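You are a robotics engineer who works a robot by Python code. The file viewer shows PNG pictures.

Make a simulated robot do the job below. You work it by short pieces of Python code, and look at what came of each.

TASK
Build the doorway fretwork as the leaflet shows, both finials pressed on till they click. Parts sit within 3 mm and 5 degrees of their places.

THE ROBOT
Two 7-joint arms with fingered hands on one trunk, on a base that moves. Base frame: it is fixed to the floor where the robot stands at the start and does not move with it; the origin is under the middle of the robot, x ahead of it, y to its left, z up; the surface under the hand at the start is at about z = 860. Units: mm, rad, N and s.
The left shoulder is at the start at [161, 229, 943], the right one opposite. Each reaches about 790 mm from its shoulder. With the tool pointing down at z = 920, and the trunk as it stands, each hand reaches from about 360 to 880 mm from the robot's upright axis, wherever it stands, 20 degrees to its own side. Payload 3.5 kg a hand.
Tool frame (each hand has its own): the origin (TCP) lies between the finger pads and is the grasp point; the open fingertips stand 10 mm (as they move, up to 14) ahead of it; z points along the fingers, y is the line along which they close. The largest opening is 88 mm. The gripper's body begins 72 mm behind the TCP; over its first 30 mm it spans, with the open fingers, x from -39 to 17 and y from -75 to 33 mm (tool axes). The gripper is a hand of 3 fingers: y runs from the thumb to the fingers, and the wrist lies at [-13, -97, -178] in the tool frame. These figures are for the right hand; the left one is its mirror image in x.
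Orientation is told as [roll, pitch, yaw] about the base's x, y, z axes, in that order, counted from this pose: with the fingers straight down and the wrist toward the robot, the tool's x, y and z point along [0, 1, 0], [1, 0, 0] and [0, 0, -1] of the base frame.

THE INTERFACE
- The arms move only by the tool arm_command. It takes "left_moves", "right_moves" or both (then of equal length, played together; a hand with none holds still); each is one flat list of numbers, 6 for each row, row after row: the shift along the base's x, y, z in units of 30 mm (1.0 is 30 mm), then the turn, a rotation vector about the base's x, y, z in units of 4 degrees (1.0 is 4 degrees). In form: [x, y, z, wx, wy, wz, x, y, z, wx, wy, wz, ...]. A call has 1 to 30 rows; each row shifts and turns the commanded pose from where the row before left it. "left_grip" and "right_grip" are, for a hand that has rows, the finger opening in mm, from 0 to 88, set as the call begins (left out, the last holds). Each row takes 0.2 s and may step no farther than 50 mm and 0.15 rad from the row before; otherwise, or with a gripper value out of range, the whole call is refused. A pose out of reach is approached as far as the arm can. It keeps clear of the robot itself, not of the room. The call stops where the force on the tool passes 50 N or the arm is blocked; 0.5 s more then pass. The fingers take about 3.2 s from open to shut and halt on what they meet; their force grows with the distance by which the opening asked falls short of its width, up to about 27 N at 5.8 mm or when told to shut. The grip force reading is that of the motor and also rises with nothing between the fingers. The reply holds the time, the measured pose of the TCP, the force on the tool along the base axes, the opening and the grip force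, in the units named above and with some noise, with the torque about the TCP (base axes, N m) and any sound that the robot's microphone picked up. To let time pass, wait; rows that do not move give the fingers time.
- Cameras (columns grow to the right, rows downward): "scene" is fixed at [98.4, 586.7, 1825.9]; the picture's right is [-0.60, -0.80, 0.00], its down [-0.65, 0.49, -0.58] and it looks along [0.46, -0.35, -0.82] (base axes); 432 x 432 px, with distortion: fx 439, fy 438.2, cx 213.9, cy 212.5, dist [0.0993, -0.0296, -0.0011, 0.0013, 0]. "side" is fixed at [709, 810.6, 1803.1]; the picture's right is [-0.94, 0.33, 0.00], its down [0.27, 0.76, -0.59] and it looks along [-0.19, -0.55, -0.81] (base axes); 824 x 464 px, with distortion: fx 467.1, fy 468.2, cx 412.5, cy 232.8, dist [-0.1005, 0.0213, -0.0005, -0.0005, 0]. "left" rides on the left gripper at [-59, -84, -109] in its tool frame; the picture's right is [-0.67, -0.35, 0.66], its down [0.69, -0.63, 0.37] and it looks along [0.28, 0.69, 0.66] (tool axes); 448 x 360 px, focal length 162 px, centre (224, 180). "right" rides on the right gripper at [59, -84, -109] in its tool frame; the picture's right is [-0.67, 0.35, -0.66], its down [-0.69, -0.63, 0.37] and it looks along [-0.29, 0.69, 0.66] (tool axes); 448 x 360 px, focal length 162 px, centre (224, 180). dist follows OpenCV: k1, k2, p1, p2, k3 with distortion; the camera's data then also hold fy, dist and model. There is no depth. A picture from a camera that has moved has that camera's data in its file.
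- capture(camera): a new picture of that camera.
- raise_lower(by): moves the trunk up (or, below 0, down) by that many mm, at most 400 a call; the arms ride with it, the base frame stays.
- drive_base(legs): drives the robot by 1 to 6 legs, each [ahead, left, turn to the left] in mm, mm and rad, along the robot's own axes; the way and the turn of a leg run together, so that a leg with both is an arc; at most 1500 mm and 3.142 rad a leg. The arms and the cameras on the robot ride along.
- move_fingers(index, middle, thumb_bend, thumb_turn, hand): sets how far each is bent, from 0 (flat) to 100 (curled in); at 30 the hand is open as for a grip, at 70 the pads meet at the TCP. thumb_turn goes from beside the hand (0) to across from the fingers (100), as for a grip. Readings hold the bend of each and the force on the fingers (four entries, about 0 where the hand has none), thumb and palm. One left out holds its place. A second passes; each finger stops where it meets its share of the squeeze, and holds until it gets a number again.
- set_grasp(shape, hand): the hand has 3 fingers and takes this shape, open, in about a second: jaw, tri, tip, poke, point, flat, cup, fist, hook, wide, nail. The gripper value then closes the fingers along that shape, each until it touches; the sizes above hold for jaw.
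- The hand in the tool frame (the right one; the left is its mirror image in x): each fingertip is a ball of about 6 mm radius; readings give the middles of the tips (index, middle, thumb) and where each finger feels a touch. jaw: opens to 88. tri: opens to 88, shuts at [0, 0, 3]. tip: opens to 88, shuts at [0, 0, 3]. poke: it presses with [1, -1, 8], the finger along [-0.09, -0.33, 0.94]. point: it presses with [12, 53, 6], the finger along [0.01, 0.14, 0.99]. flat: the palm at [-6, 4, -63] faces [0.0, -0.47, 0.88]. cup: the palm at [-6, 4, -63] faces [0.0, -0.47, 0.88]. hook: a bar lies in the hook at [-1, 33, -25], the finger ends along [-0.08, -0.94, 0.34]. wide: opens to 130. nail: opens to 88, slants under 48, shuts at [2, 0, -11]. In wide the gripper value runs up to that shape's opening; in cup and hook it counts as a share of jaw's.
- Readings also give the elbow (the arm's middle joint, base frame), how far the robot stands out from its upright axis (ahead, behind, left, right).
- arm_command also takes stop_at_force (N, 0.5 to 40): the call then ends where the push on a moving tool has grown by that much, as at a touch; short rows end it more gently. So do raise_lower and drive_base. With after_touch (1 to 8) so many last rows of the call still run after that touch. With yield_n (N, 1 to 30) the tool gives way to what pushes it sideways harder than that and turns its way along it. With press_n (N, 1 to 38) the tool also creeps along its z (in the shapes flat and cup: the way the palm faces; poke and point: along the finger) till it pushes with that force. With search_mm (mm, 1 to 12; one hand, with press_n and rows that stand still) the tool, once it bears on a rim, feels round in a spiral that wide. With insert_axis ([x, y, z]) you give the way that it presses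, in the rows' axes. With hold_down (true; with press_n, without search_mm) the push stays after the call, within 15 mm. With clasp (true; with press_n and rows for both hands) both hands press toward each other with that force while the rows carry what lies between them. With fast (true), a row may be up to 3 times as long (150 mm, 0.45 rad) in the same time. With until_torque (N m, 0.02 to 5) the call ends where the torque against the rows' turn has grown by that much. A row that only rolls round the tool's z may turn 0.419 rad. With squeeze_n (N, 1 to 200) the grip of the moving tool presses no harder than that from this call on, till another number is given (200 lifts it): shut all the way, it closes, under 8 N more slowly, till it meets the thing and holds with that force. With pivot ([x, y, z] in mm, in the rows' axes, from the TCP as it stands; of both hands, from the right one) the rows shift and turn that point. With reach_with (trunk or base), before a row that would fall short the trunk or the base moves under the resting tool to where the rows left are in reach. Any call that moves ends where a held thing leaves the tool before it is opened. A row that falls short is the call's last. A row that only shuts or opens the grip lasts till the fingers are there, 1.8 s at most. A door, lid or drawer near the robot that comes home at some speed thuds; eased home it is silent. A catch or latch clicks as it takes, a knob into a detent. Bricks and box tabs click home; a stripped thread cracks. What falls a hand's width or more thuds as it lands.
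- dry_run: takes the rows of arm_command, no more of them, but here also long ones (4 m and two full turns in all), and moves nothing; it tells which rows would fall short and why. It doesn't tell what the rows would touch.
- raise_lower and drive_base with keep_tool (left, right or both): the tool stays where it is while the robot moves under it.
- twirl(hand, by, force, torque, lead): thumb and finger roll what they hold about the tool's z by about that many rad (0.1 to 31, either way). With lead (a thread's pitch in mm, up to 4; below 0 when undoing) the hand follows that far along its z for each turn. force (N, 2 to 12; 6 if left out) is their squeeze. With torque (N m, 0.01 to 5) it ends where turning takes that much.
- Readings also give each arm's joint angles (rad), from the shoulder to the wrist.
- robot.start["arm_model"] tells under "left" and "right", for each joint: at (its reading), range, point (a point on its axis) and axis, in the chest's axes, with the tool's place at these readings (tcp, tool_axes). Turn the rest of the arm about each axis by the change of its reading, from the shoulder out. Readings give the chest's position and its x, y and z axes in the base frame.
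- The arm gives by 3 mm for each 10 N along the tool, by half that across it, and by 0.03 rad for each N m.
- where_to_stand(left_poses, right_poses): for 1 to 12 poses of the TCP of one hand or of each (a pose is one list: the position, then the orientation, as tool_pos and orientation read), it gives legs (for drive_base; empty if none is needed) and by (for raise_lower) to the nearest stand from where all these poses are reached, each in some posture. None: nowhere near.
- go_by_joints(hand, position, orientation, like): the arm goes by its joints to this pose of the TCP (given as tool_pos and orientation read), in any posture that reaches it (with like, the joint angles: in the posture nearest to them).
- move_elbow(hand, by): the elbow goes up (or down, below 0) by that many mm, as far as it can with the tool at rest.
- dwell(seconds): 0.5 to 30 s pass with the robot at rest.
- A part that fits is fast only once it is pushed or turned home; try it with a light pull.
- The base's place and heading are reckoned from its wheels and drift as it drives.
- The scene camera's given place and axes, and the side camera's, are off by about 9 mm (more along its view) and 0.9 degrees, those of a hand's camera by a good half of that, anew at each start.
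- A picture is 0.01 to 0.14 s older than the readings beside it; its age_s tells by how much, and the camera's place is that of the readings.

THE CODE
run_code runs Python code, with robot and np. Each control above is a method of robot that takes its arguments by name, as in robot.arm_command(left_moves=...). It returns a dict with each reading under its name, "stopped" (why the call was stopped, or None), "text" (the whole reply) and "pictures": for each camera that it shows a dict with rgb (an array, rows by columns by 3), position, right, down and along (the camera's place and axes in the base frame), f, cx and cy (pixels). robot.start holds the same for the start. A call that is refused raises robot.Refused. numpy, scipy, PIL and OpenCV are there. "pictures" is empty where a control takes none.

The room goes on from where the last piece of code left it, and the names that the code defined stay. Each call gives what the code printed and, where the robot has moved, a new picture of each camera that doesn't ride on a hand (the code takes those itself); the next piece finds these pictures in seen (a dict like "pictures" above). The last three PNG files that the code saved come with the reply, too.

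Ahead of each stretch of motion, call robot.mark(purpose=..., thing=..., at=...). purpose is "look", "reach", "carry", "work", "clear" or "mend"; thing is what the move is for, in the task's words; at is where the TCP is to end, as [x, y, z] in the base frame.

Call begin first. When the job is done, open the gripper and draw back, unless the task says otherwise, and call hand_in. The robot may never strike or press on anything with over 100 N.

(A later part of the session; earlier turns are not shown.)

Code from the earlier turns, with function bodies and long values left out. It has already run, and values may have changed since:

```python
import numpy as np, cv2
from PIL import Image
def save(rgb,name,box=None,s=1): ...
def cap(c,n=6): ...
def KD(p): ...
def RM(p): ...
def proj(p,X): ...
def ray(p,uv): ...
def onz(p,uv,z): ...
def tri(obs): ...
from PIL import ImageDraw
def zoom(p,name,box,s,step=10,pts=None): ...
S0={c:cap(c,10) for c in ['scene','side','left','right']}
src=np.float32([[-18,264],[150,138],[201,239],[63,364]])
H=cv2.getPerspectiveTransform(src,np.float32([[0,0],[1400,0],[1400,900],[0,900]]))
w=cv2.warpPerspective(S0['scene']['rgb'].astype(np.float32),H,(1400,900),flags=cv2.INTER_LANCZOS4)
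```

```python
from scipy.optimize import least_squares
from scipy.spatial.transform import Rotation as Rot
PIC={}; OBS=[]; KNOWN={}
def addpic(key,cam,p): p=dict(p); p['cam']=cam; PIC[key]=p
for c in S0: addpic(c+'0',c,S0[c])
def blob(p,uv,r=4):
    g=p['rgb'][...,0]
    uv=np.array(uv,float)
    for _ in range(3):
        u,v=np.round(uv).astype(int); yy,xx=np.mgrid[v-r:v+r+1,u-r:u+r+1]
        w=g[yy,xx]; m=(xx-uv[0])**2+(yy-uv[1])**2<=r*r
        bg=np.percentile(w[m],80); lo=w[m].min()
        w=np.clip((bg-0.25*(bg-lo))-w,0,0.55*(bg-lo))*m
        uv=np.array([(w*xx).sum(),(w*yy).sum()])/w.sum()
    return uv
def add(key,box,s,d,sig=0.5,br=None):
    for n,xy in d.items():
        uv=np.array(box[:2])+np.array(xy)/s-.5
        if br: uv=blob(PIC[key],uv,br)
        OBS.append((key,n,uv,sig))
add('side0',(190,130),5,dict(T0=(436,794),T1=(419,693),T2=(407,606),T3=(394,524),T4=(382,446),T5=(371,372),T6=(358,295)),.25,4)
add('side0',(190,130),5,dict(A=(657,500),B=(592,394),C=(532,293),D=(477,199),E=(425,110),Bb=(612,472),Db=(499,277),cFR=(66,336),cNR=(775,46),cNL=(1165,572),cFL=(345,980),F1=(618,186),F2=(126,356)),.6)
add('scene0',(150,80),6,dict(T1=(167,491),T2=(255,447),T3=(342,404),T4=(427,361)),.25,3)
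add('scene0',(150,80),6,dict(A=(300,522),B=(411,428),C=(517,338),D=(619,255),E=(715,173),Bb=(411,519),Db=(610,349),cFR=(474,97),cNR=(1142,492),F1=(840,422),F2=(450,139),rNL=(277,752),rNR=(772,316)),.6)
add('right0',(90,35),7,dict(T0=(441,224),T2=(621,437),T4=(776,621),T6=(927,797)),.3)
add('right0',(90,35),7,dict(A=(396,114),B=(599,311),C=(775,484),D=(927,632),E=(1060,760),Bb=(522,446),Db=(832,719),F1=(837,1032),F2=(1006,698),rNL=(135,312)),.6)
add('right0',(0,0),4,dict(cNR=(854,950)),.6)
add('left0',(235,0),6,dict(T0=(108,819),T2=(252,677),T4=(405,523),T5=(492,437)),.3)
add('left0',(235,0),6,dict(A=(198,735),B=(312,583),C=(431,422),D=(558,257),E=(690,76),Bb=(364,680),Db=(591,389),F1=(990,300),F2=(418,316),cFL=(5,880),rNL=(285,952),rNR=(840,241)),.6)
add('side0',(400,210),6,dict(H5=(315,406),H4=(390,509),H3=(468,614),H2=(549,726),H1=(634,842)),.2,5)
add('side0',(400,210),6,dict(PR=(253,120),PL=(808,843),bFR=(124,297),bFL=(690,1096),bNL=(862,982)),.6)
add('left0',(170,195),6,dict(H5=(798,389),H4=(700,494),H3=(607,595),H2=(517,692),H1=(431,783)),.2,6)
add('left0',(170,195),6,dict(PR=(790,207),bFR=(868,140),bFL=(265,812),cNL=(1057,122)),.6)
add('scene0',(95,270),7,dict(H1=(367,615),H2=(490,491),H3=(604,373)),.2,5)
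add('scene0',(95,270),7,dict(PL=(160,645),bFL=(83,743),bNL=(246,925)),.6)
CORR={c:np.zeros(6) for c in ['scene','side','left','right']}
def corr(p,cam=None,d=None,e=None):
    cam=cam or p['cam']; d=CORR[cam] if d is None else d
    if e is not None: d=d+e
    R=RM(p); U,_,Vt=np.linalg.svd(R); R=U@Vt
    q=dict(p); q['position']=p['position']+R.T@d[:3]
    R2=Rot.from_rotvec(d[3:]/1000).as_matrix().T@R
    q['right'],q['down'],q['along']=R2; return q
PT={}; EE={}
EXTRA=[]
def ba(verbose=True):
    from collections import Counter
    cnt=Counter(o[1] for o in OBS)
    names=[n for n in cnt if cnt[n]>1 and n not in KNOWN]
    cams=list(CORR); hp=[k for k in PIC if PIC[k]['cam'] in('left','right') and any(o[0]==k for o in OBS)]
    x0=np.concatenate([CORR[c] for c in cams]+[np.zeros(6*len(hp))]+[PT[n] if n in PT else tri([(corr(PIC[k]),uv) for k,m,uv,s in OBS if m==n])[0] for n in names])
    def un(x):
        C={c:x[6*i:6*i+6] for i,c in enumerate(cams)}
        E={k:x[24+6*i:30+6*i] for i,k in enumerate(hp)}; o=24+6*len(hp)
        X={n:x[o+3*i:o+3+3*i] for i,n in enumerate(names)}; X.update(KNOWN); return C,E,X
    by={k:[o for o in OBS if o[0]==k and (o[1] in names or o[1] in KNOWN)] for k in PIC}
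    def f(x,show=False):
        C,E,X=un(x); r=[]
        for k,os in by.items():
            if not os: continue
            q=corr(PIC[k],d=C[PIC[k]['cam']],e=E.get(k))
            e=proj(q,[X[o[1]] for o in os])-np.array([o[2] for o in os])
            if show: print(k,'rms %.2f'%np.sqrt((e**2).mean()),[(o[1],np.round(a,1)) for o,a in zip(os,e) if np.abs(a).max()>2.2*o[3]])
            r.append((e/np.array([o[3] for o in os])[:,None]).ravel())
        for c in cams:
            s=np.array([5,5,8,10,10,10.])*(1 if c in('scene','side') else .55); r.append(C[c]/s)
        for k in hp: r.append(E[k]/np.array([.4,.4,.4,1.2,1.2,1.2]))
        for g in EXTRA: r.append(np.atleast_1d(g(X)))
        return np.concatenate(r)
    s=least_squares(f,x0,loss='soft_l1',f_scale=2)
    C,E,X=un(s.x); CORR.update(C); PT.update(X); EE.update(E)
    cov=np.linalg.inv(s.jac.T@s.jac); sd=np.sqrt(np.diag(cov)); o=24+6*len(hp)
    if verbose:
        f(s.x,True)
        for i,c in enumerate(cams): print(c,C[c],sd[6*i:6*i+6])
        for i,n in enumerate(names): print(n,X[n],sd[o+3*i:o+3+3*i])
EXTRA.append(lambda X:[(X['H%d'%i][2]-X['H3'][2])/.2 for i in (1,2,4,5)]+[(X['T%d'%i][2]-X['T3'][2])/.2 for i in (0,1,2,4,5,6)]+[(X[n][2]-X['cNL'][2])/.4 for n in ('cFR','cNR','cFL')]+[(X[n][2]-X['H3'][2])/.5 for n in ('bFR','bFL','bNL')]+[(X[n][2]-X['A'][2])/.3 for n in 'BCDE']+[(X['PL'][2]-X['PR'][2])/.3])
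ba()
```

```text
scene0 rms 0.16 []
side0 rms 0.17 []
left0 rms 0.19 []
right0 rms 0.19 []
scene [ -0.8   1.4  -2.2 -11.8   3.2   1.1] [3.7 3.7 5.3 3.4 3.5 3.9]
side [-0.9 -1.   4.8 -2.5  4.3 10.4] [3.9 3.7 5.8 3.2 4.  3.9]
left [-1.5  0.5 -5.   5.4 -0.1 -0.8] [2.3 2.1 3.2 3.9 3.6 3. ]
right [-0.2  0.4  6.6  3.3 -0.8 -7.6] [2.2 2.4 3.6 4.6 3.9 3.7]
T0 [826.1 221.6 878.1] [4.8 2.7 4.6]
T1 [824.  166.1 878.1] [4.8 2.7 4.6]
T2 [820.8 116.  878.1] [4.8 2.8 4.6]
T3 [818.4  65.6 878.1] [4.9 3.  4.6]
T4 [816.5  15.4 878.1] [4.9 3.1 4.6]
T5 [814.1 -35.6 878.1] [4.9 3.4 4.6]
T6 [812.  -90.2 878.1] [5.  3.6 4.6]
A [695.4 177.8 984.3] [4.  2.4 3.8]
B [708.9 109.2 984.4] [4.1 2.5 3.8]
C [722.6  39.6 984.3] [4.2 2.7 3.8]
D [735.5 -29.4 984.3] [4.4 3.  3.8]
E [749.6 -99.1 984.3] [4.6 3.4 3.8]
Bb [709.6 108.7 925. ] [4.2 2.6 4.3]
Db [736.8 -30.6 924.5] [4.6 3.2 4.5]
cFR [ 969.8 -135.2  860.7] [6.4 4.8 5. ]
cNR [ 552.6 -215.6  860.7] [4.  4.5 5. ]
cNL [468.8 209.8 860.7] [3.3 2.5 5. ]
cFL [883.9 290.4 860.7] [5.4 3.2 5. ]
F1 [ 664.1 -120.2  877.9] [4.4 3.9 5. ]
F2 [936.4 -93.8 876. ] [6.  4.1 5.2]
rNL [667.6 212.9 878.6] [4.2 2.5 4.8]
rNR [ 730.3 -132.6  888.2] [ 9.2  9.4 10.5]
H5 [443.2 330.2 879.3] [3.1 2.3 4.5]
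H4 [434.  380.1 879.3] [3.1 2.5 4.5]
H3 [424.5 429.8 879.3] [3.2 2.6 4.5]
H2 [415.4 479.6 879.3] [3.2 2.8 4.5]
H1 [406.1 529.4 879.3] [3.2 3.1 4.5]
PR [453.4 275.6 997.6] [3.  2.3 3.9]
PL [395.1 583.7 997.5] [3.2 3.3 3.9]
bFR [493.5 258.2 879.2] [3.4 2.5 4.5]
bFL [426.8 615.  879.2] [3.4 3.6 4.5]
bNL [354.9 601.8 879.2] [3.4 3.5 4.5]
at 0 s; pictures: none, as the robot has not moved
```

```python
sc,sd_,le,ri=[corr(PIC[k+'0']) for k in ['scene','side','left','right']]
for n,a,b in [('TR',(150,138),(302,235)),('BR',(201,239),(385,274)),('BL',(63,364),(488,440))]:
    print(n,tri([(sc,np.array(a)),(sd_,np.array(b))]))
for uv in [(433,210),(570,391),(372,133)]: print('edge',onz(sd_,uv,855))
for uv in [(369,270),(276,359)]: print('edge',onz(le,uv,855))
zz=lambda box,s,xy:np.array(box)+np.array(xy)/s-.5
print('post top corner',tri([(sd_,zz((400,210),6,(297,177))),(le,zz((170,195),6,(838,292)))]))
print('post L top corner',tri([(sd_,zz((400,210),6,(848,888))),(sc,zz((95,270),7,(178,735)))]))
for xy in [(325,268),(387,255),(489,832),(410,851)]: print('rail',onz(sd_,zz((190,130),5,xy),878))
for xy in [(587,236),(688,198),(794,566),(905,517)]: print('batten',onz(sd_,zz((190,130),5,xy),866))
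yaw=0.183
def pose(p,y): return [float(a) for a in p]+[0,0,float(y)]
for n,z in [('A',965),('B',965),('C',965),('D',965),('E',965),('E',1000),('T3',872),('F1',878),('F2',878),('H1',965),('H5',965),('PL',1000),('PR',1000)]:
    for y in (0.18,0,-0.4):
        p=pose([PT[n][0],PT[n][1],z],y)
        a=robot.where_to_stand(left_poses=[p]); b=robot.where_to_stand(right_poses=[p])
        print(n,y,'L',a.get('legs'),a.get('by'),'R',b.get('legs'),b.get('by'))
print(a)
```

```text
TR (array([ 732.1,  282.2, 1119.4]), [array([ 0.1, -0.2]), array([0.1, 0.2])])
BR (array([581.8, 260.1, 863.3]), [array([-0.,  0.]), array([-0., -0.])])
BL (array([510.6, 676.4, 859.1]), [array([-0.1,  0.2]), array([-0.1, -0.2])])
edge [405.1 115.6 855. ]
edge [312.3 649.2 855. ]
edge [ 468.6 -217.5  855. ]
edge [381.3 251.8 855. ]
edge [337.  495.2 855. ]
post top corner (array([438.7, 284.8, 968.4]), [array([-0.4, -0.1]), array([0.1, 0.5])])
post L top corner (array([380.6, 592.5, 970.5]), [array([-0.4, -0.5]), array([-0.4,  0.6])])
rail [ 826.3 -116.6  878. ]
rail [ 793.1 -114.1  878. ]
rail [807.3 248.8 878. ]
rail [842.9 246.4 878. ]
batten [ 688.1 -101.3  866. ]
batten [ 629.6 -109.6  866. ]
batten [639.  147.5 866. ]
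batten [579.6 137.9 866. ]
A 0.18 L [[75.0, 0.0, 0.0]] 0.0 R [[150.0, 75.0, 0.0]] 0.0
A 0 L [[75.0, 0.0, 0.0]] 0.0 R [[150.0, 75.0, 0.0]] 0.0
A -0.4 L [[75.0, 0.0, 0.0]] 0.0 R [[75.0, 225.0, 0.0]] 0.0
B 0.18 L [[75.0, 0.0, 0.0]] 0.0 R [[150.0, 75.0, 0.0]] 0.0
B 0 L [[75.0, 0.0, 0.0]] 0.0 R [[150.0, 75.0, 0.0]] 0.0
B -0.4 L [[75.0, 0.0, 0.0]] 0.0 R [[150.0, 75.0, 0.0]] 0.0
C 0.18 L [[75.0, -75.0, 0.0]] 0.0 R [[75.0, 75.0, 0.0]] 0.0
C 0 L [[75.0, 0.0, 0.0]] 0.0 R [[75.0, 75.0, 0.0]] 0.0
C -0.4 L [[75.0, 0.0, 0.0]] 0.0 R [[150.0, 75.0, 0.0]] 0.0
D 0.18 L [[150.0, -75.0, 0.0]] 0.0 R [[75.0, 75.0, 0.0]] 0.0
D 0 L [[150.0, -75.0, 0.0]] 0.0 R [[75.0, 75.0, 0.0]] 0.0
D -0.4 L [[150.0, 0.0, 0.0]] 0.0 R [[150.0, 0.0, 0.0]] 0.0
E 0.18 L [[75.0, -75.0, 0.0], [0.0, 0.0, -0.262]] 0.0 R [[75.0, 75.0, 0.0]] 0.0
E 0 L [[150.0, -75.0, 0.0]] 0.0 R [[75.0, 75.0, 0.0]] 0.0
E -0.4 L [[150.0, -75.0, 0.0]] 0.0 R [[75.0, 75.0, 0.0]] 0.0
E 0.18 L [[150.0, -150.0, 0.0]] 0.0 R [[150.0, 0.0, 0.0]] 0.0
E 0 L [[150.0, -150.0, 0.0]] 0.0 R [[150.0, 0.0, 0.0]] 0.0
E -0.4 L [[150.0, -75.0, 0.0]] 0.0 R [[150.0, 0.0, 0.0]] 0.0
T3 0.18 L [[150.0, 0.0, 0.0]] 0.0 R [[150.0, 75.0, 0.0]] 0.0
T3 0 L [[150.0, 0.0, 0.0]] 0.0 R [[150.0, 75.0, 0.0]] 0.0
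T3 -0.4 L [[150.0, 0.0, 0.0]] 0.0 R [[150.0, 0.0, 0.0], [0.0, 0.0, 0.262]] 0.0
F1 0.18 L [[75.0, -75.0, 0.0]] 0.0 R [] 0.0
F1 0 L [[0.0, 0.0, -0.262]] 0.0 R [] 0.0
F1 -0.4 L [[0.0, 0.0, -0.262]] 0.0 R [] 0.0
F2 0.18 L [[225.0, -300.0, 0.0]] 0.0 R [[150.0, 0.0, 0.0], [0.0, 0.0, 0.524]] 0.0
F2 0 L [[225.0, -300.0, 0.0]] 0.0 R [[150.0, 0.0, 0.0], [0.0, 0.0, 0.524]] 0.0
F2 -0.4 L [[150.0, -150.0, 0.0], [0.0, 0.0, -0.524]] 0.0 R [[150.0, 0.0, 0.0], [0.0, 0.0, 0.524]] 0.0
H1 0.18 L [] 0.0 R [[-75.0, 375.0, 0.0]] 0.0
H1 0 L [] 0.0 R [[0.0, 300.0, 0.0], [0.0, 0.0, 0.262]] 0.0
H1 -0.4 L [] 0.0 R [[-75.0, 450.0, 0.0]] 0.0
H5 0.18 L [] 0.0 R [[0.0, 150.0, 0.0]] 0.0
H5 0 L [] 0.0 R [[0.0, 150.0, 0.0]] 100.0
H5 -0.4 L [] 0.0 R [[0.0, 150.0, 0.0], [0.0, 0.0, 0.262]] 0.0
PL 0.18 L [] 0.0 R [[-75.0, 450.0, 0.0]] 0.0
PL 0 L [] 0.0 R [[-75.0, 450.0, 0.0]] 0.0
PL -0.4 L [] 100.0 R [[0.0, 450.0, 0.0]] 100.0
PR 0.18 L [] 0.0 R [[0.0, 150.0, 0.0]] 0.0
PR 0 L [] 0.0 R [[0.0, 150.0, 0.0]] 0.0
PR -0.4 L [] 0.0 R [[0.0, 150.0, 0.0]] 100.0
{'stopped': None, 'text': 'legs: []\nby: 0.0', 'legs': [], 'by': 0.0, 'pictures': {}}
at 0 s; pictures: scene, side
```

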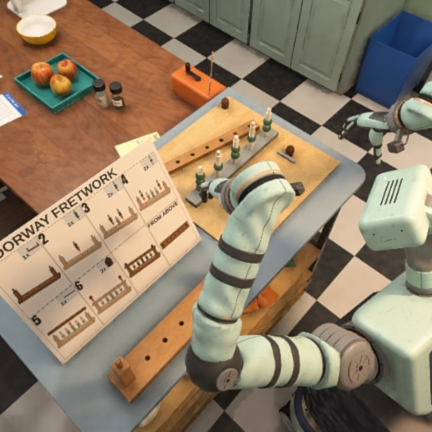

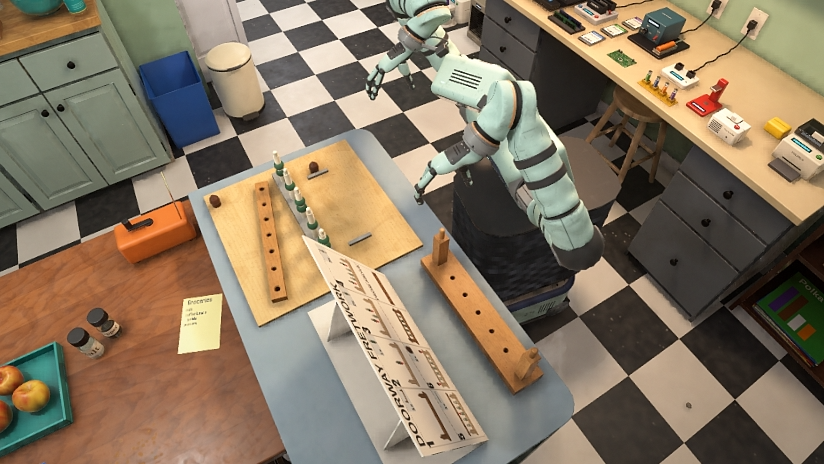

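```python
zoom(S0['side'],'a.png',(350,0,650,350),3,20)
zoom(S0['scene'],'b.png',(130,150,432,432),4,20)
zoom(S0['right'],'c.png',(0,160,260,360),4,20)
AM=robot.start['arm_model']
def fk(h,q):
    m=AM[h]; R=np.eye(3); t=np.zeros(3); pts=[]
    for i in range(7):
        p=np.array(m['point'][i]); a=np.array(m['axis'][i]); a/=np.linalg.norm(a)
        pts.append(R@p+t)
        Ri=Rot.from_rotvec(a*(q[i]-m['at'][i])).as_matrix()
        t=t+R@(p-Ri@p); R=R@Ri
    return R@np.array(m['tcp'])+t, R@np.array(m['tool_axes']).T, np.array(pts)
st=robot.start
CP=np.array(st['chest position']); CA=np.array(st['chest axes']).T
for h in ['left','right']:
    p,R,pts=fk(h,st[h+'_joint angles']); print(CP+CA@p,np.round(CA@R,2),CP+pts@CA.T)
```

```text
[ 453.6  291.1 1148.3] [[-0.  1.  0.]
 [ 1.  0. -0.]
 [-0.  0. -1.]] [[ 140.2  172.9  910.3]
 [ 160.3  228.6  942.3]
 [ 187.1  303.6  985.1]
 [ 259.3  462.5 1106.7]
 [ 296.7  426.9 1187.6]
 [ 355.9  303.7 1325.7]
 [ 389.3  303.8 1282. ]]
[ 436.8  -71.4 1106.6] [[-0.  1.  0.]
 [ 1.  0.  0.]
 [ 0.  0. -1.]] [[ 140.1 -173.1  910.2]
 [ 160.  -228.8  942.6]
 [ 204.6 -272.2 1008.1]
 [ 313.1 -348.5 1174.4]
 [ 331.6 -269.4 1225.5]
 [ 339.5  -84.2 1284.1]
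 [ 372.6  -84.2 1240.2]]
at 0 s; pictures: a.png, b.png, c.png
```

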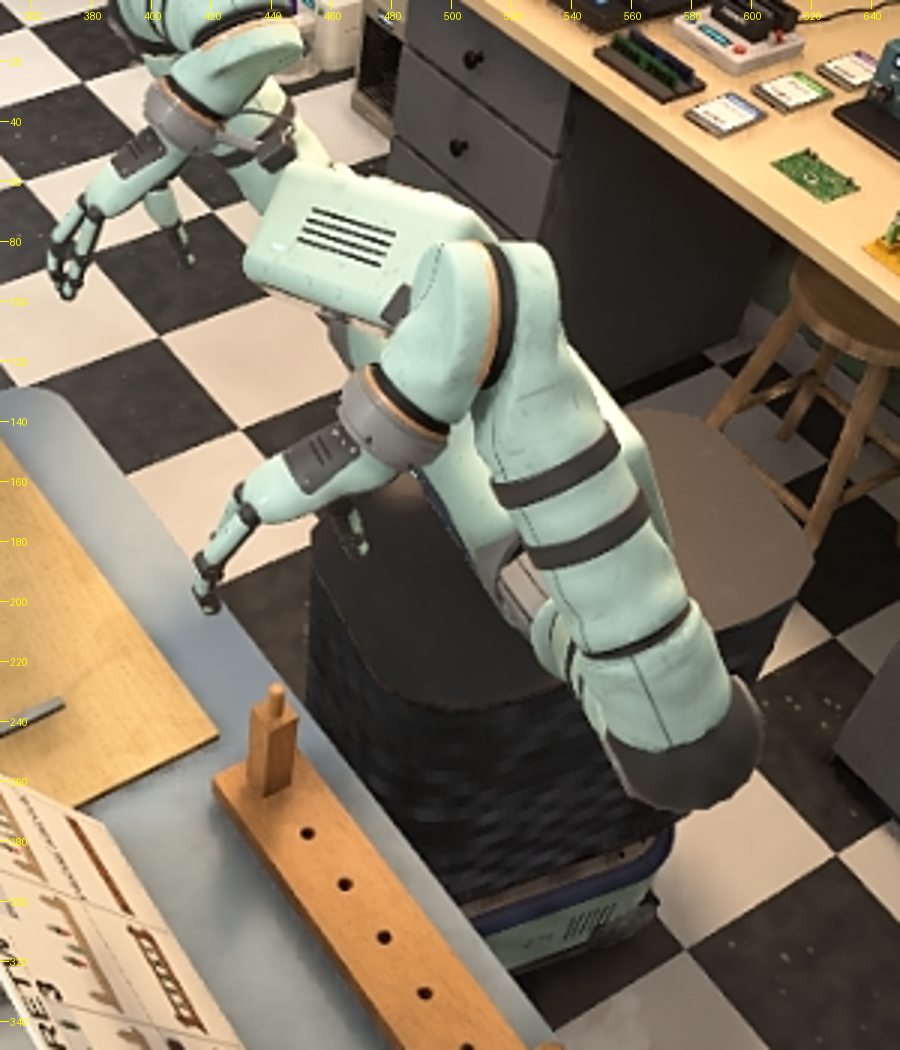

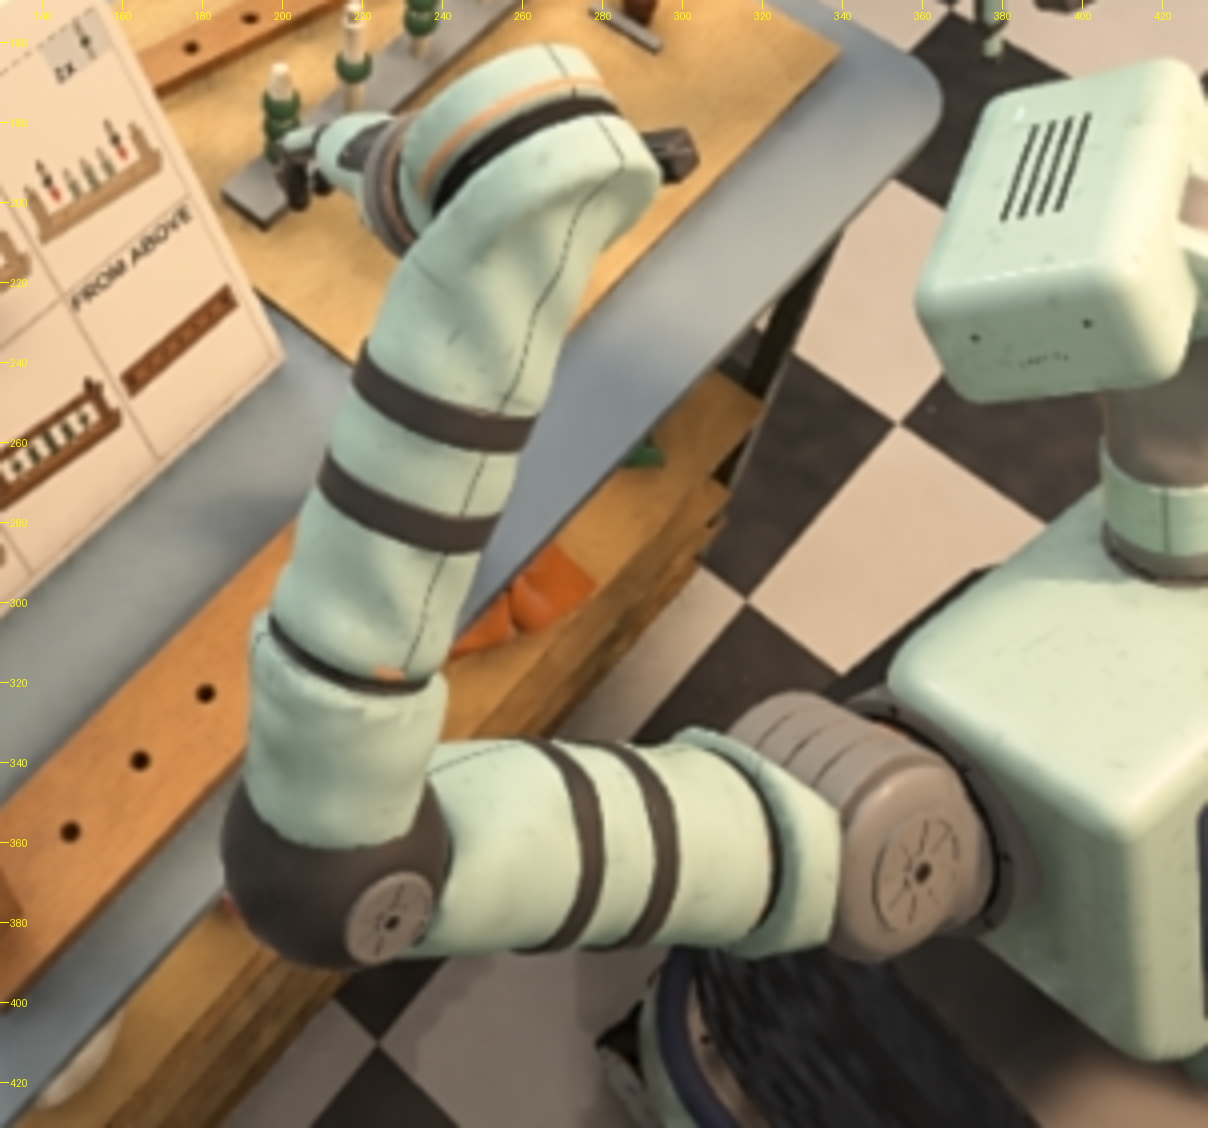

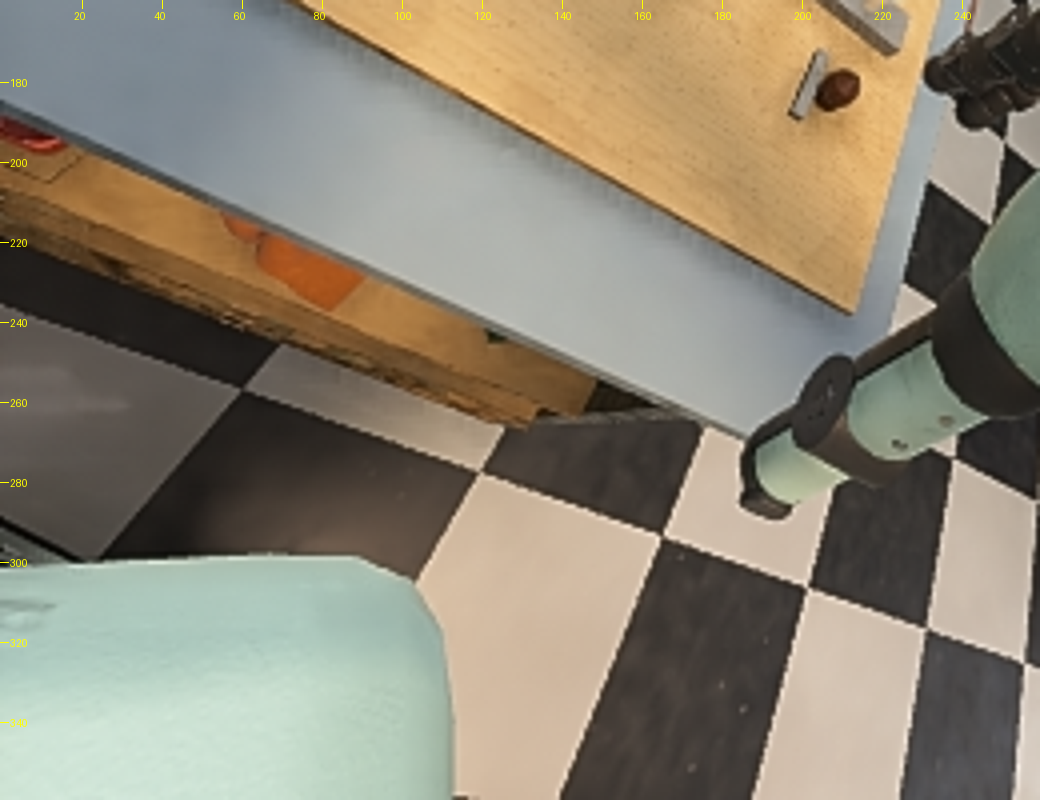

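```python
nrm=np.array([np.cos(.18),np.sin(.18),0]); tan=np.array([-np.sin(.18),np.cos(.18),0])
for xy in [(560,735),(722,525),(215,1100)]:
    print([ (z,round(onz(sc,zz((130,150),4,xy),z)@nrm)) for z in (0,100,200)])
for xy in [(0,237),(275,345),(525,430)]:
    print([ (z,round(onz(ri,zz((0,160),4,xy),z)@nrm)) for z in (0,100,200)])
X,e=tri([(sc,zz((130,150),4,(728,492))),(ri,zz((0,160),4,(538,412)))]); print(X,X@nrm,e)
X,e=tri([(sc,zz((130,150),4,(762,402))),(ri,zz((0,160),4,(584,412)))]); print(X,X@nrm,e)
print('base front',[onz(ri,zz((0,160),4,(40,537)),z) for z in (100,200,400,500)])
print('base front',[onz(sc,zz((130,150),4,(920,610)),z) for z in (100,200,400,500)])
R0=np.array([[0,1,0],[1,0,0],[0,0,-1.]]).T
def Rof(rpy): return Rot.from_euler('xyz',rpy).as_matrix()@R0
def rpyof(R): return Rot.from_matrix(R@R0.T).as_euler('xyz')
def chest(x,y,th):
    Rz=Rot.from_euler('z',th).as_matrix(); return np.array([x,y,0])+Rz@(CP-[1.3,.7,0]),Rz@CA
def ik(h,pos,R,ch,q0,w=0.02):
    cp,ca=ch; rg=np.array(AM[h]['range']); q0=np.clip(q0,rg[:,0]+1e-3,rg[:,1]-1e-3)
    def f(q):
        p,Rq,_=fk(h,q); return np.concatenate([cp+ca@p+[5,0,-2]-pos,200*Rot.from_matrix(ca@Rq@R.T).as_rotvec(),w*100*(q-q0)])
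    s=least_squares(f,q0,bounds=(rg[:,0],rg[:,1]),max_nfev=40)
    return s.x,np.linalg.norm(s.fun[:6]),cp+fk(h,s.x)[2]@ca.T
qL=np.array(st['left_joint angles'])
for t in (-40,-100,-160):
    b=140*nrm+t*tan; ch=chest(b[0],b[1],.18); print('stand',b)
    for n,z,y in [('A',965,0),('E',990,-.3),('T3',872,0),('H1',965,.18),('H5',965,.18),('H5',1100,.18),('H3',1020,.18)]:
        q,e,pts=ik('left',np.array([PT[n][0],PT[n][1],z]),Rof([0,0,y]),ch,qL); print(n,z,round(e,1),np.round(q,2),pts[3])
print(robot.dry_run(left_moves=[(695-459)/30,(178-291)/30,(965-1146)/30,0,0,0])['text'])
```

```text
[(0, 461), (100, 447), (200, 432)]
[(0, 477), (100, 462), (200, 446)]
[(0, 486), (100, 470), (200, 455)]
[(0, 455), (100, 446), (200, 438)]
[(0, 449), (100, 441), (200, 433)]
[(0, 457), (100, 449), (200, 440)]
[ 515.5 -238.3  189.3] 464.5365414826392 [array([0.2, 0.1]), array([ 0.1, -0.2])]
[ 513.7 -237.5  375.6] 462.9045636200644 [array([0.9, 0.5]), array([ 0.3, -0.9])]
base front [array([230.5,  54.3, 100. ]), array([242.4,  48.1, 200. ]), array([266.3,  35.7, 400. ]), array([278.3,  29.5, 500. ])]
base front [array([ 324.2, -344.6,  100. ]), array([ 311.1, -290.6,  200. ]), array([ 284.7, -182.5,  400. ]), array([ 271.6, -128.4,  500. ])]
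stand [144.9 -14.3   0. ]
A 965 0.0 [ 2.4  1.2 -1.2  1.9  2.1 -1.9  1.7] [ 462.   432.4 1063.4]
E 990 0.1 [ 2.6  0.3 -1.3  1.   2.1 -1.6  1.3] [ 518.5  181.6 1092. ]
T3 872 0.0 [ 2.3  0.7 -1.4  1.4  1.8 -1.6  1.6] [ 547.2  308.7 1025.1]
H1 965 0.0 [ 3.   2.5 -1.5  2.1  2.7 -2.5  1.2] [154.7 518.6 899.3]
H5 965 0.5 [ 2.7  2.1 -1.1  2.5  2.8 -2.1  1.8] [201.8 529.5 998.5]
H5 1100 42.5 [ 3.   1.9 -1.2  2.1  2.9 -2.4  1.8] [ 255.7  522.  1047.6]
H3 1020 0.1 [ 2.5  2.3 -1.   2.2  2.9 -2.3  1.4] [158.  519.  983.4]
stand [155.6 -73.3   0. ]
A 965 0.0 [ 2.4  1.4 -1.2  1.9  2.1 -1.8  1.5] [ 432.   411.1 1057. ]
E 990 0.0 [ 2.5  0.5 -1.3  1.3  2.  -1.7  1.4] [ 538.6  190.4 1087. ]
T3 872 0.0 [ 2.2  0.8 -1.4  1.5  1.8 -1.6  1.5] [ 541.6  303.5 1018.4]
H1 965 0.1 [ 3.   2.5 -1.5  1.8  2.6 -2.5  1. ] [166.8 460.3 900.6]
H5 965 0.0 [ 3.   2.3 -1.4  2.4  2.8 -2.4  1.6] [195.  472.2 945.6]
H5 1100 20.6 [ 1.6  2.4 -0.2  2.   2.9 -2.   1.2] [ 141.7  408.1 1074.2]
H3 1020 0.1 [ 2.7  2.3 -1.2  2.   2.9 -2.5  1.3] [170.2 463.7 959. ]
stand [ 166.4 -132.4    0. ]
A 965 0.1 [ 2.4  1.5 -1.3  1.9  2.1 -1.7  1.3] [ 397.8  379.  1052. ]
E 990 0.0 [ 2.5  0.7 -1.2  1.5  2.1 -1.8  1.4] [ 545.7  190.4 1078. ]
T3 872 0.1 [ 2.2  1.  -1.3  1.6  1.8 -1.6  1.4] [ 527.4  290.9 1013.4]
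H1 965 0.1 [ 3.   2.4 -1.5  1.6  2.6 -2.5  0.8] [185.3 405.4 911.8]
H5 965 0.0 [ 3.   2.4 -1.4  2.3  2.8 -2.4  1.5] [186.6 406.3 916.4]
H5 1100 14.9 [ 1.7  2.4 -0.4  1.8  2.9 -2.   1. ] [ 144.5  353.5 1060.1]
H3 1020 0.0 [ 2.8  2.3 -1.3  1.8  2.9 -2.6  1.2] [188.6 408.  946. ]
every row is in reach
left fingertips at the last pose, as now bent (base frame): [[742.0, 173.0, 965.0], [743.0, 187.0, 964.0], [643.0, 178.0, 966.0]]
at 0 s; pictures: scene, side
```

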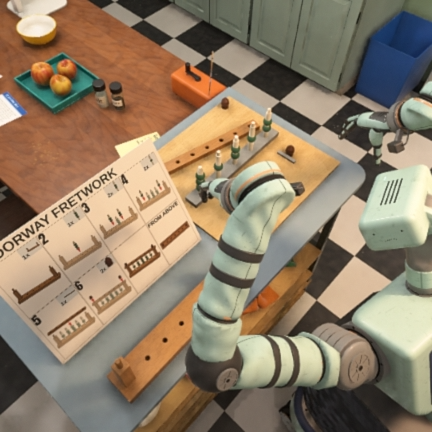

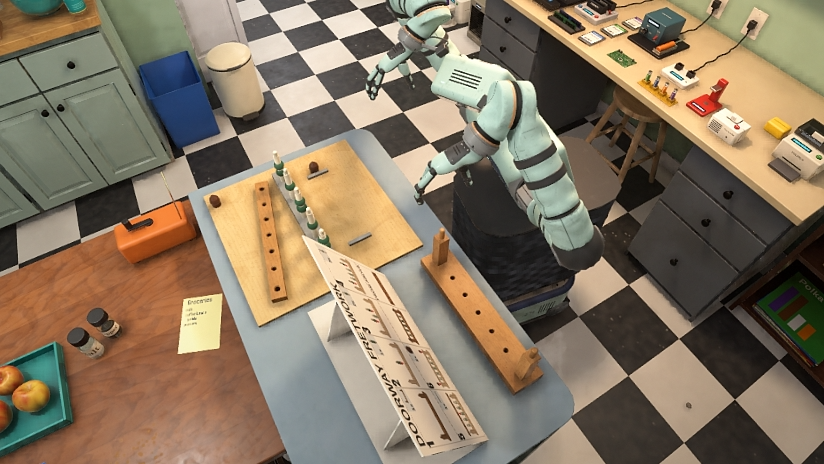

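```python
p0=np.array(st['left_tool_pos'])
def dr(pos,rv=(0,0,0)):
    return robot.dry_run(left_moves=list((np.array(pos)-p0)/30)+list(np.array(rv)/np.radians(4)))
for z in (900,1100,1250):
    for x in (740,780,820,860,900):
        r=dr([x,230,z]); print(z,x,r['text'].split('left fingertips')[0].replace('\n',' | '))
```

```text
900 740 every row is in reach | 
900 780 every row is in reach | 
900 820 every row is in reach | 
900 860 left hand would fall short: row 1 (row 1: the arm is stretched; short by 29.0 mm and 0.0 rad; no clear posture reaches the last pose from here; it does with the base 100.0 mm ahead and 0.0 to the left; it does with the tool turned by [0.367, -0.367, 0.0] rad about the base axes; with reach_with the robot looks for a place from which the rows are in reach) | 
900 900 left hand would fall short: row 1 (row 1: the arm is stretched; short by 85.0 mm and 0.0 rad; no clear posture reaches the last pose from here; it does with the base 200.0 mm ahead and 0.0 to the left; with reach_with the robot looks for a place from which the rows are in reach) | 
1100 740 every row is in reach | 
1100 780 left hand would fall short: row 1 (row 1: the arm is stretched; short by 40.0 mm and 0.0 rad; no clear posture reaches the last pose from here; it does with the base 100.0 mm ahead and 0.0 to the left; it does with the tool turned by [0.367, -0.367, 0.0] rad about the base axes; with reach_with the robot looks for a place from which the rows are in reach) | 
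1100 820 left hand would fall short: row 1 (row 1: the arm is stretched; short by 86.0 mm and 0.0 rad; no clear posture reaches the last pose from here; it does with the base 200.0 mm ahead and 0.0 to the left; with reach_with the robot looks for a place from which the rows are in reach) | 
1100 860 left hand would fall short: row 1 (row 1: the arm is stretched; short by 129.0 mm and 0.0 rad; no clear posture reaches the last pose from here; it does with the base 200.0 mm ahead and 0.0 to the left; with reach_with the robot looks for a place from which the rows are in reach) | 
1100 900 left hand would fall short: row 1 (row 1: the arm is stretched; short by 173.0 mm and 0.0 rad; no clear posture reaches the last pose from here; it does with the base 200.0 mm ahead and 0.0 to the left and the trunk moved by 150.0; with reach_with the robot looks for a place from which the rows are in reach) | 
1250 740 left hand would fall short: row 1 (row 1: the arm is stretched; short by 110.0 mm and 0.0 rad; no clear posture reaches the last pose from here; it does with the base 100.0 mm ahead and 0.0 to the left and the trunk moved by 150.0; with reach_with the robot looks for a place from which the rows are in reach) | 
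1250 780 left hand would fall short: row 1 (row 1: the arm is stretched; short by 143.0 mm and 0.0 rad; no clear posture reaches the last pose from here; it does with the base 200.0 mm ahead and 0.0 to the left and the trunk moved by 150.0; with reach_with the robot looks for a place from which the rows are in reach) | 
1250 820 left hand would fall short: row 1 (row 1: the arm is stretched; short by 178.0 mm and 0.0 rad; no clear posture reaches the last pose from here; it does with the base 200.0 mm ahead and 0.0 to the left and the trunk moved by 150.0; with reach_with the robot looks for a place from which the rows are in reach) | 
1250 860 left hand would fall short: row 1 (row 1: the arm is stretched; short by 213.0 mm and 0.0 rad; no clear posture reaches the last pose from here; it does with the base 200.0 mm ahead and 0.0 to the left and the trunk moved by 300.0; with reach_with the robot looks for a place from which the rows are in reach) | 
1250 900 left hand would fall short: row 1 (row 1: the arm is stretched; short by 249.0 mm and 0.0 rad; no clear posture reaches the last pose from here; it does with the base 300.0 mm ahead and 0.0 to the left and the trunk moved by 150.0; with reach_with the robot looks for a place from which the rows are in reach) |
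at 0 s; pictures: scene, side
```

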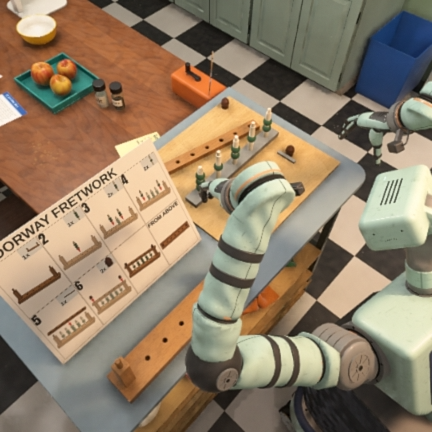

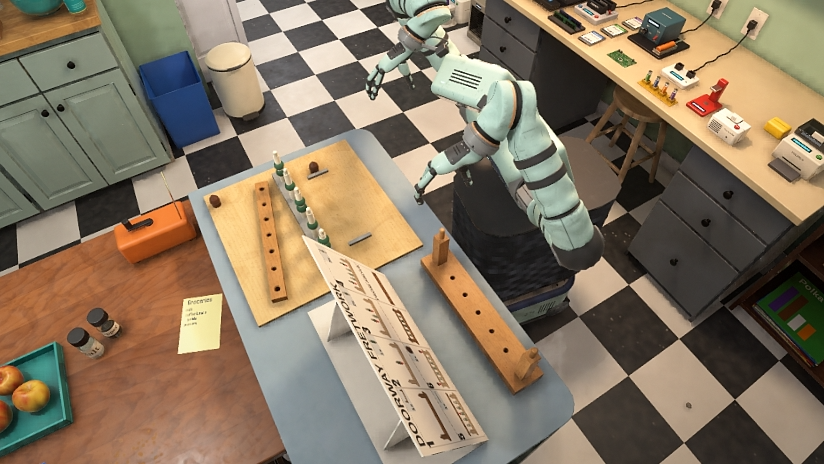

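```python
LAST=dict(st)
def show(r,keys=('tool_pos','orientation','contact_force','opening','grasp_force','elbow'),hs=('left',)):
    global LAST
    LAST.update({k:v for k,v in r.items()})
    print('t',r.get('time_s'),'stopped:',r['stopped'])
    for h in hs: print(h,{k:r.get(h+'_'+k) for k in keys})
    for l in r['text'].split('\n'):
        if not l.startswith(('left_','right_','time_s','trunk','robot x','stands','chest')): print('  >',l)
    return r
robot.mark(purpose='reach',thing='three-bead spindle',at=[695,178,965])
r=show(robot.raise_lower(by=130,keep_tool='both'))
print(r['text'])
```

```text
t 2.5 stopped: None
left {'tool_pos': [458.3, 291.8, 1145.2], 'orientation': [0.001, 0.004, 0.001], 'contact_force': [-0.2, 1.0, 0.4], 'opening': 87.6, 'grasp_force': 0.1, 'elbow': [170.7, 496.3, 1221.4]}
time_s: 2.5
left_tool_pos: [458.3, 291.8, 1145.2]
left_orientation: [0.001, 0.004, 0.001]
left_contact_force: [-0.2, 1.0, 0.4]
left_wrist_torque: [0.0, 0.01, 0.0]
left_opening: 87.6
left_grasp_force: 0.1
left_shape: jaw
left_bend: [30.0, 30.0, 30.0, 97.0]
left_finger forces: [0.1, 0.0, 0.1, 0.1, 0.0, 0.0]
left_fingertips: [[-5.1, 49.8, 1.5], [8.7, 50.0, 3.1], [-0.2, -50.2, 1.6]]
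left_joint angles: [2.257, 1.738, -1.377, 2.066, 2.244, -1.763, 1.395]
left_elbow: [170.7, 496.3, 1221.4]
right_tool_pos: [442.4, -72.1, 1103.4]
right_orientation: [-0.001, 0.005, 0.001]
right_contact_force: [-0.1, 0.0, -0.5]
right_wrist_torque: [0.02, 0.0, 0.01]
right_opening: 87.4
right_grasp_force: 0.0
right_shape: jaw
right_bend: [30.0, 30.0, 30.0, 97.0]
right_finger forces: [0.0, 0.1, 0.1, 0.1, 0.0, 0.0]
right_fingertips: [[5.4, 49.2, 1.8], [-9.3, 49.9, 3.2], [-0.3, -50.0, 0.7]]
right_joint angles: [2.337, 1.096, -1.396, 2.122, -2.121, 1.817, -2.164]
right_elbow: [302.8, -368.1, 1278.7]
trunk travel left (down, up): [-164.0, 290.0]
robot x, y, heading: [1.3, 0.7, 0.003]
stands out: [522.0, 232.0, 571.0, 428.0]
chest position: [39.7, 1.4, 1082.2]
chest axes: [[0.9747, -0.0002, -0.2234], [0.0, 1.0, -0.0008], [0.2234, 0.0007, 0.9747]]
at 3 s; pictures: scene, side
```

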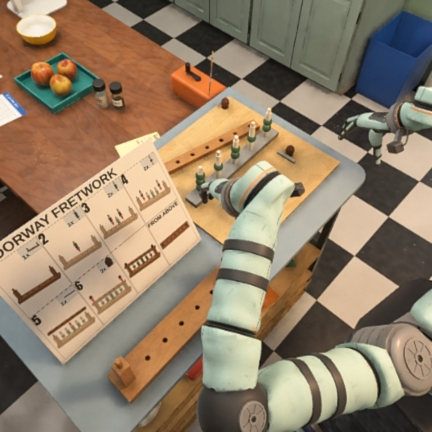

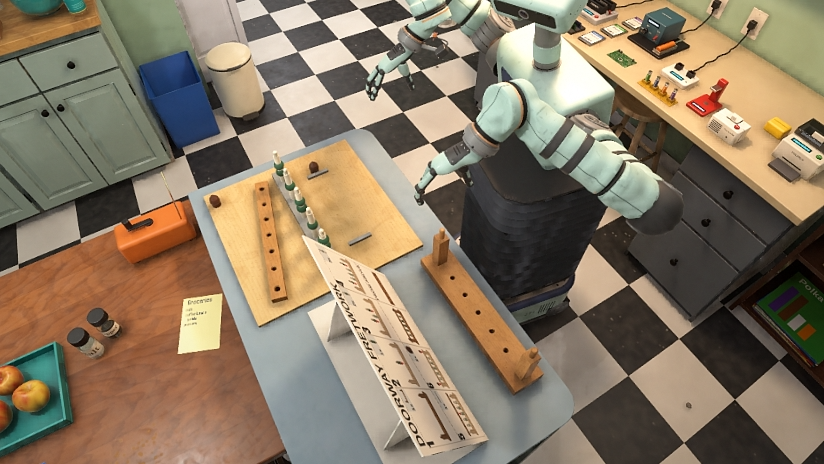

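```python
CP=np.array(LAST['chest position']); CA=np.array(LAST['chest axes']).T
qL=np.array(LAST['left_joint angles']); qR=np.array(LAST['right_joint angles'])
for t in (-60,-110):
    b=150*nrm+t*tan; ch=chest(b[0],b[1],.18); print('stand',b)
    for n,z,y in [('A',965,0),('E',1010,-.3),('E',1010,0),('T3',872,-.04),('T3',1020,-.04),('H1',965,.18),('H5',965,.18),('H5',1100,.18),('H3',1020,.18),('PL',1020,.18)]:
        q,e,pts=ik('left',np.array([PT[n][0],PT[n][1],z]),Rof([0,0,y]),ch,qL); print(n,z,round(e,1),np.round(q,2).tolist(),pts[3])
    q,e,pts=ik('right',np.array([936,-94,880]),Rof([0,0,.2]),ch,qR); print('F2',round(e,1),q,pts[3])
S1={c:cap(c,8) for c in ['scene','side']}
zoom(S1['scene'],'a.png',(200,200,432,432),4,20,pts=proj(sc,[[245,y,z] for y in(-240,0,240) for z in (0,200)]))
zoom(S1['side'],'b.png',(350,0,650,350),3,20,pts=proj(sd_,[[x,y,z] for x in (-235,245) for y in(-240,0,240) for z in (0,200)]))
```

```text
stand [158.3 -32.2   0. ]
A 965 0.0 [1.88, 1.09, -1.44, 1.91, 1.6, -1.37, 1.57] [ 421.2  418.8 1170.3]
E 1010 0.1 [2.14, 0.28, -1.45, 1.12, 1.81, -1.3, 1.28] [ 498.6  182.1 1187.8]
E 1010 0.1 [2.21, 0.21, -1.52, 1.05, 1.85, -1.45, 1.63] [ 491.2  154.3 1197.3]
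T3 872 0.0 [1.82, 0.48, -1.56, 1.15, 1.5, -1.12, 1.34] [ 508.6  271.7 1107.5]
T3 1020 0.1 [2.05, 0.54, -1.48, 1.09, 1.81, -1.34, 1.23] [ 496.4  265.4 1184.2]
H1 965 0.1 [2.23, 2.57, -1.9, 2.16, 1.98, -1.29, 0.39] [  29.5  454.5 1095.9]
H5 965 32.1 [0.58, 2.57, -0.45, 2.51, 1.99, -0.52, 0.92] [ 140.7  390.1 1317.1]
H5 1100 0.0 [2.3, 2.11, -1.32, 2.47, 2.38, -1.79, 1.45] [ 135.3  495.8 1173.7]
H3 1020 0.0 [2.3, 2.47, -1.71, 2.43, 2.06, -1.52, 0.89] [  53.7  470.7 1108. ]
PL 1020 0.0 [2.44, 2.52, -1.84, 1.9, 2.16, -1.63, 0.36] [  54.9  470.4 1080.5]
F2 0.1 [ 1.7  0.7 -1.4  0.9 -2.1  1.  -2.8] [ 596.3 -277.2 1091. ]
stand [167.3 -81.4   0. ]
A 965 0.0 [1.84, 1.23, -1.44, 1.95, 1.6, -1.3, 1.44] [ 397.3  398.8 1169.2]
E 1010 0.0 [2.09, 0.46, -1.43, 1.33, 1.77, -1.32, 1.32] [ 507.3  187.5 1190.3]
E 1010 0.0 [2.17, 0.39, -1.51, 1.29, 1.8, -1.47, 1.7] [ 503.5  161.6 1204.3]
T3 872 0.0 [1.78, 0.63, -1.53, 1.28, 1.46, -1.11, 1.31] [ 505.1  267.7 1107.6]
T3 1020 0.0 [2.01, 0.69, -1.46, 1.22, 1.8, -1.33, 1.21] [ 493.3  261.5 1183.9]
H1 965 0.1 [2.35, 2.57, -1.97, 1.96, 2.04, -1.38, 0.25] [  48.1  411.1 1078.8]
H5 965 16.2 [0.82, 2.57, -0.82, 2.51, 1.95, -0.48, 0.7] [ 109.5  347.6 1298.7]
H5 1100 0.0 [2.31, 2.24, -1.39, 2.39, 2.36, -1.78, 1.22] [ 111.3  440.8 1151.2]
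H3 1020 0.0 [2.35, 2.52, -1.76, 2.28, 2.09, -1.55, 0.71] [  55.5  416.9 1093. ]
PL 1020 0.0 [2.48, 2.47, -1.88, 1.68, 2.19, -1.65, 0.2] [  76.5  428.6 1084.7]
F2 0.1 [ 1.7  0.6 -1.5  0.8 -2.1  1.1 -2.7] [ 607.  -293.1 1091.1]
at 3 s; pictures: a.png, b.png
```

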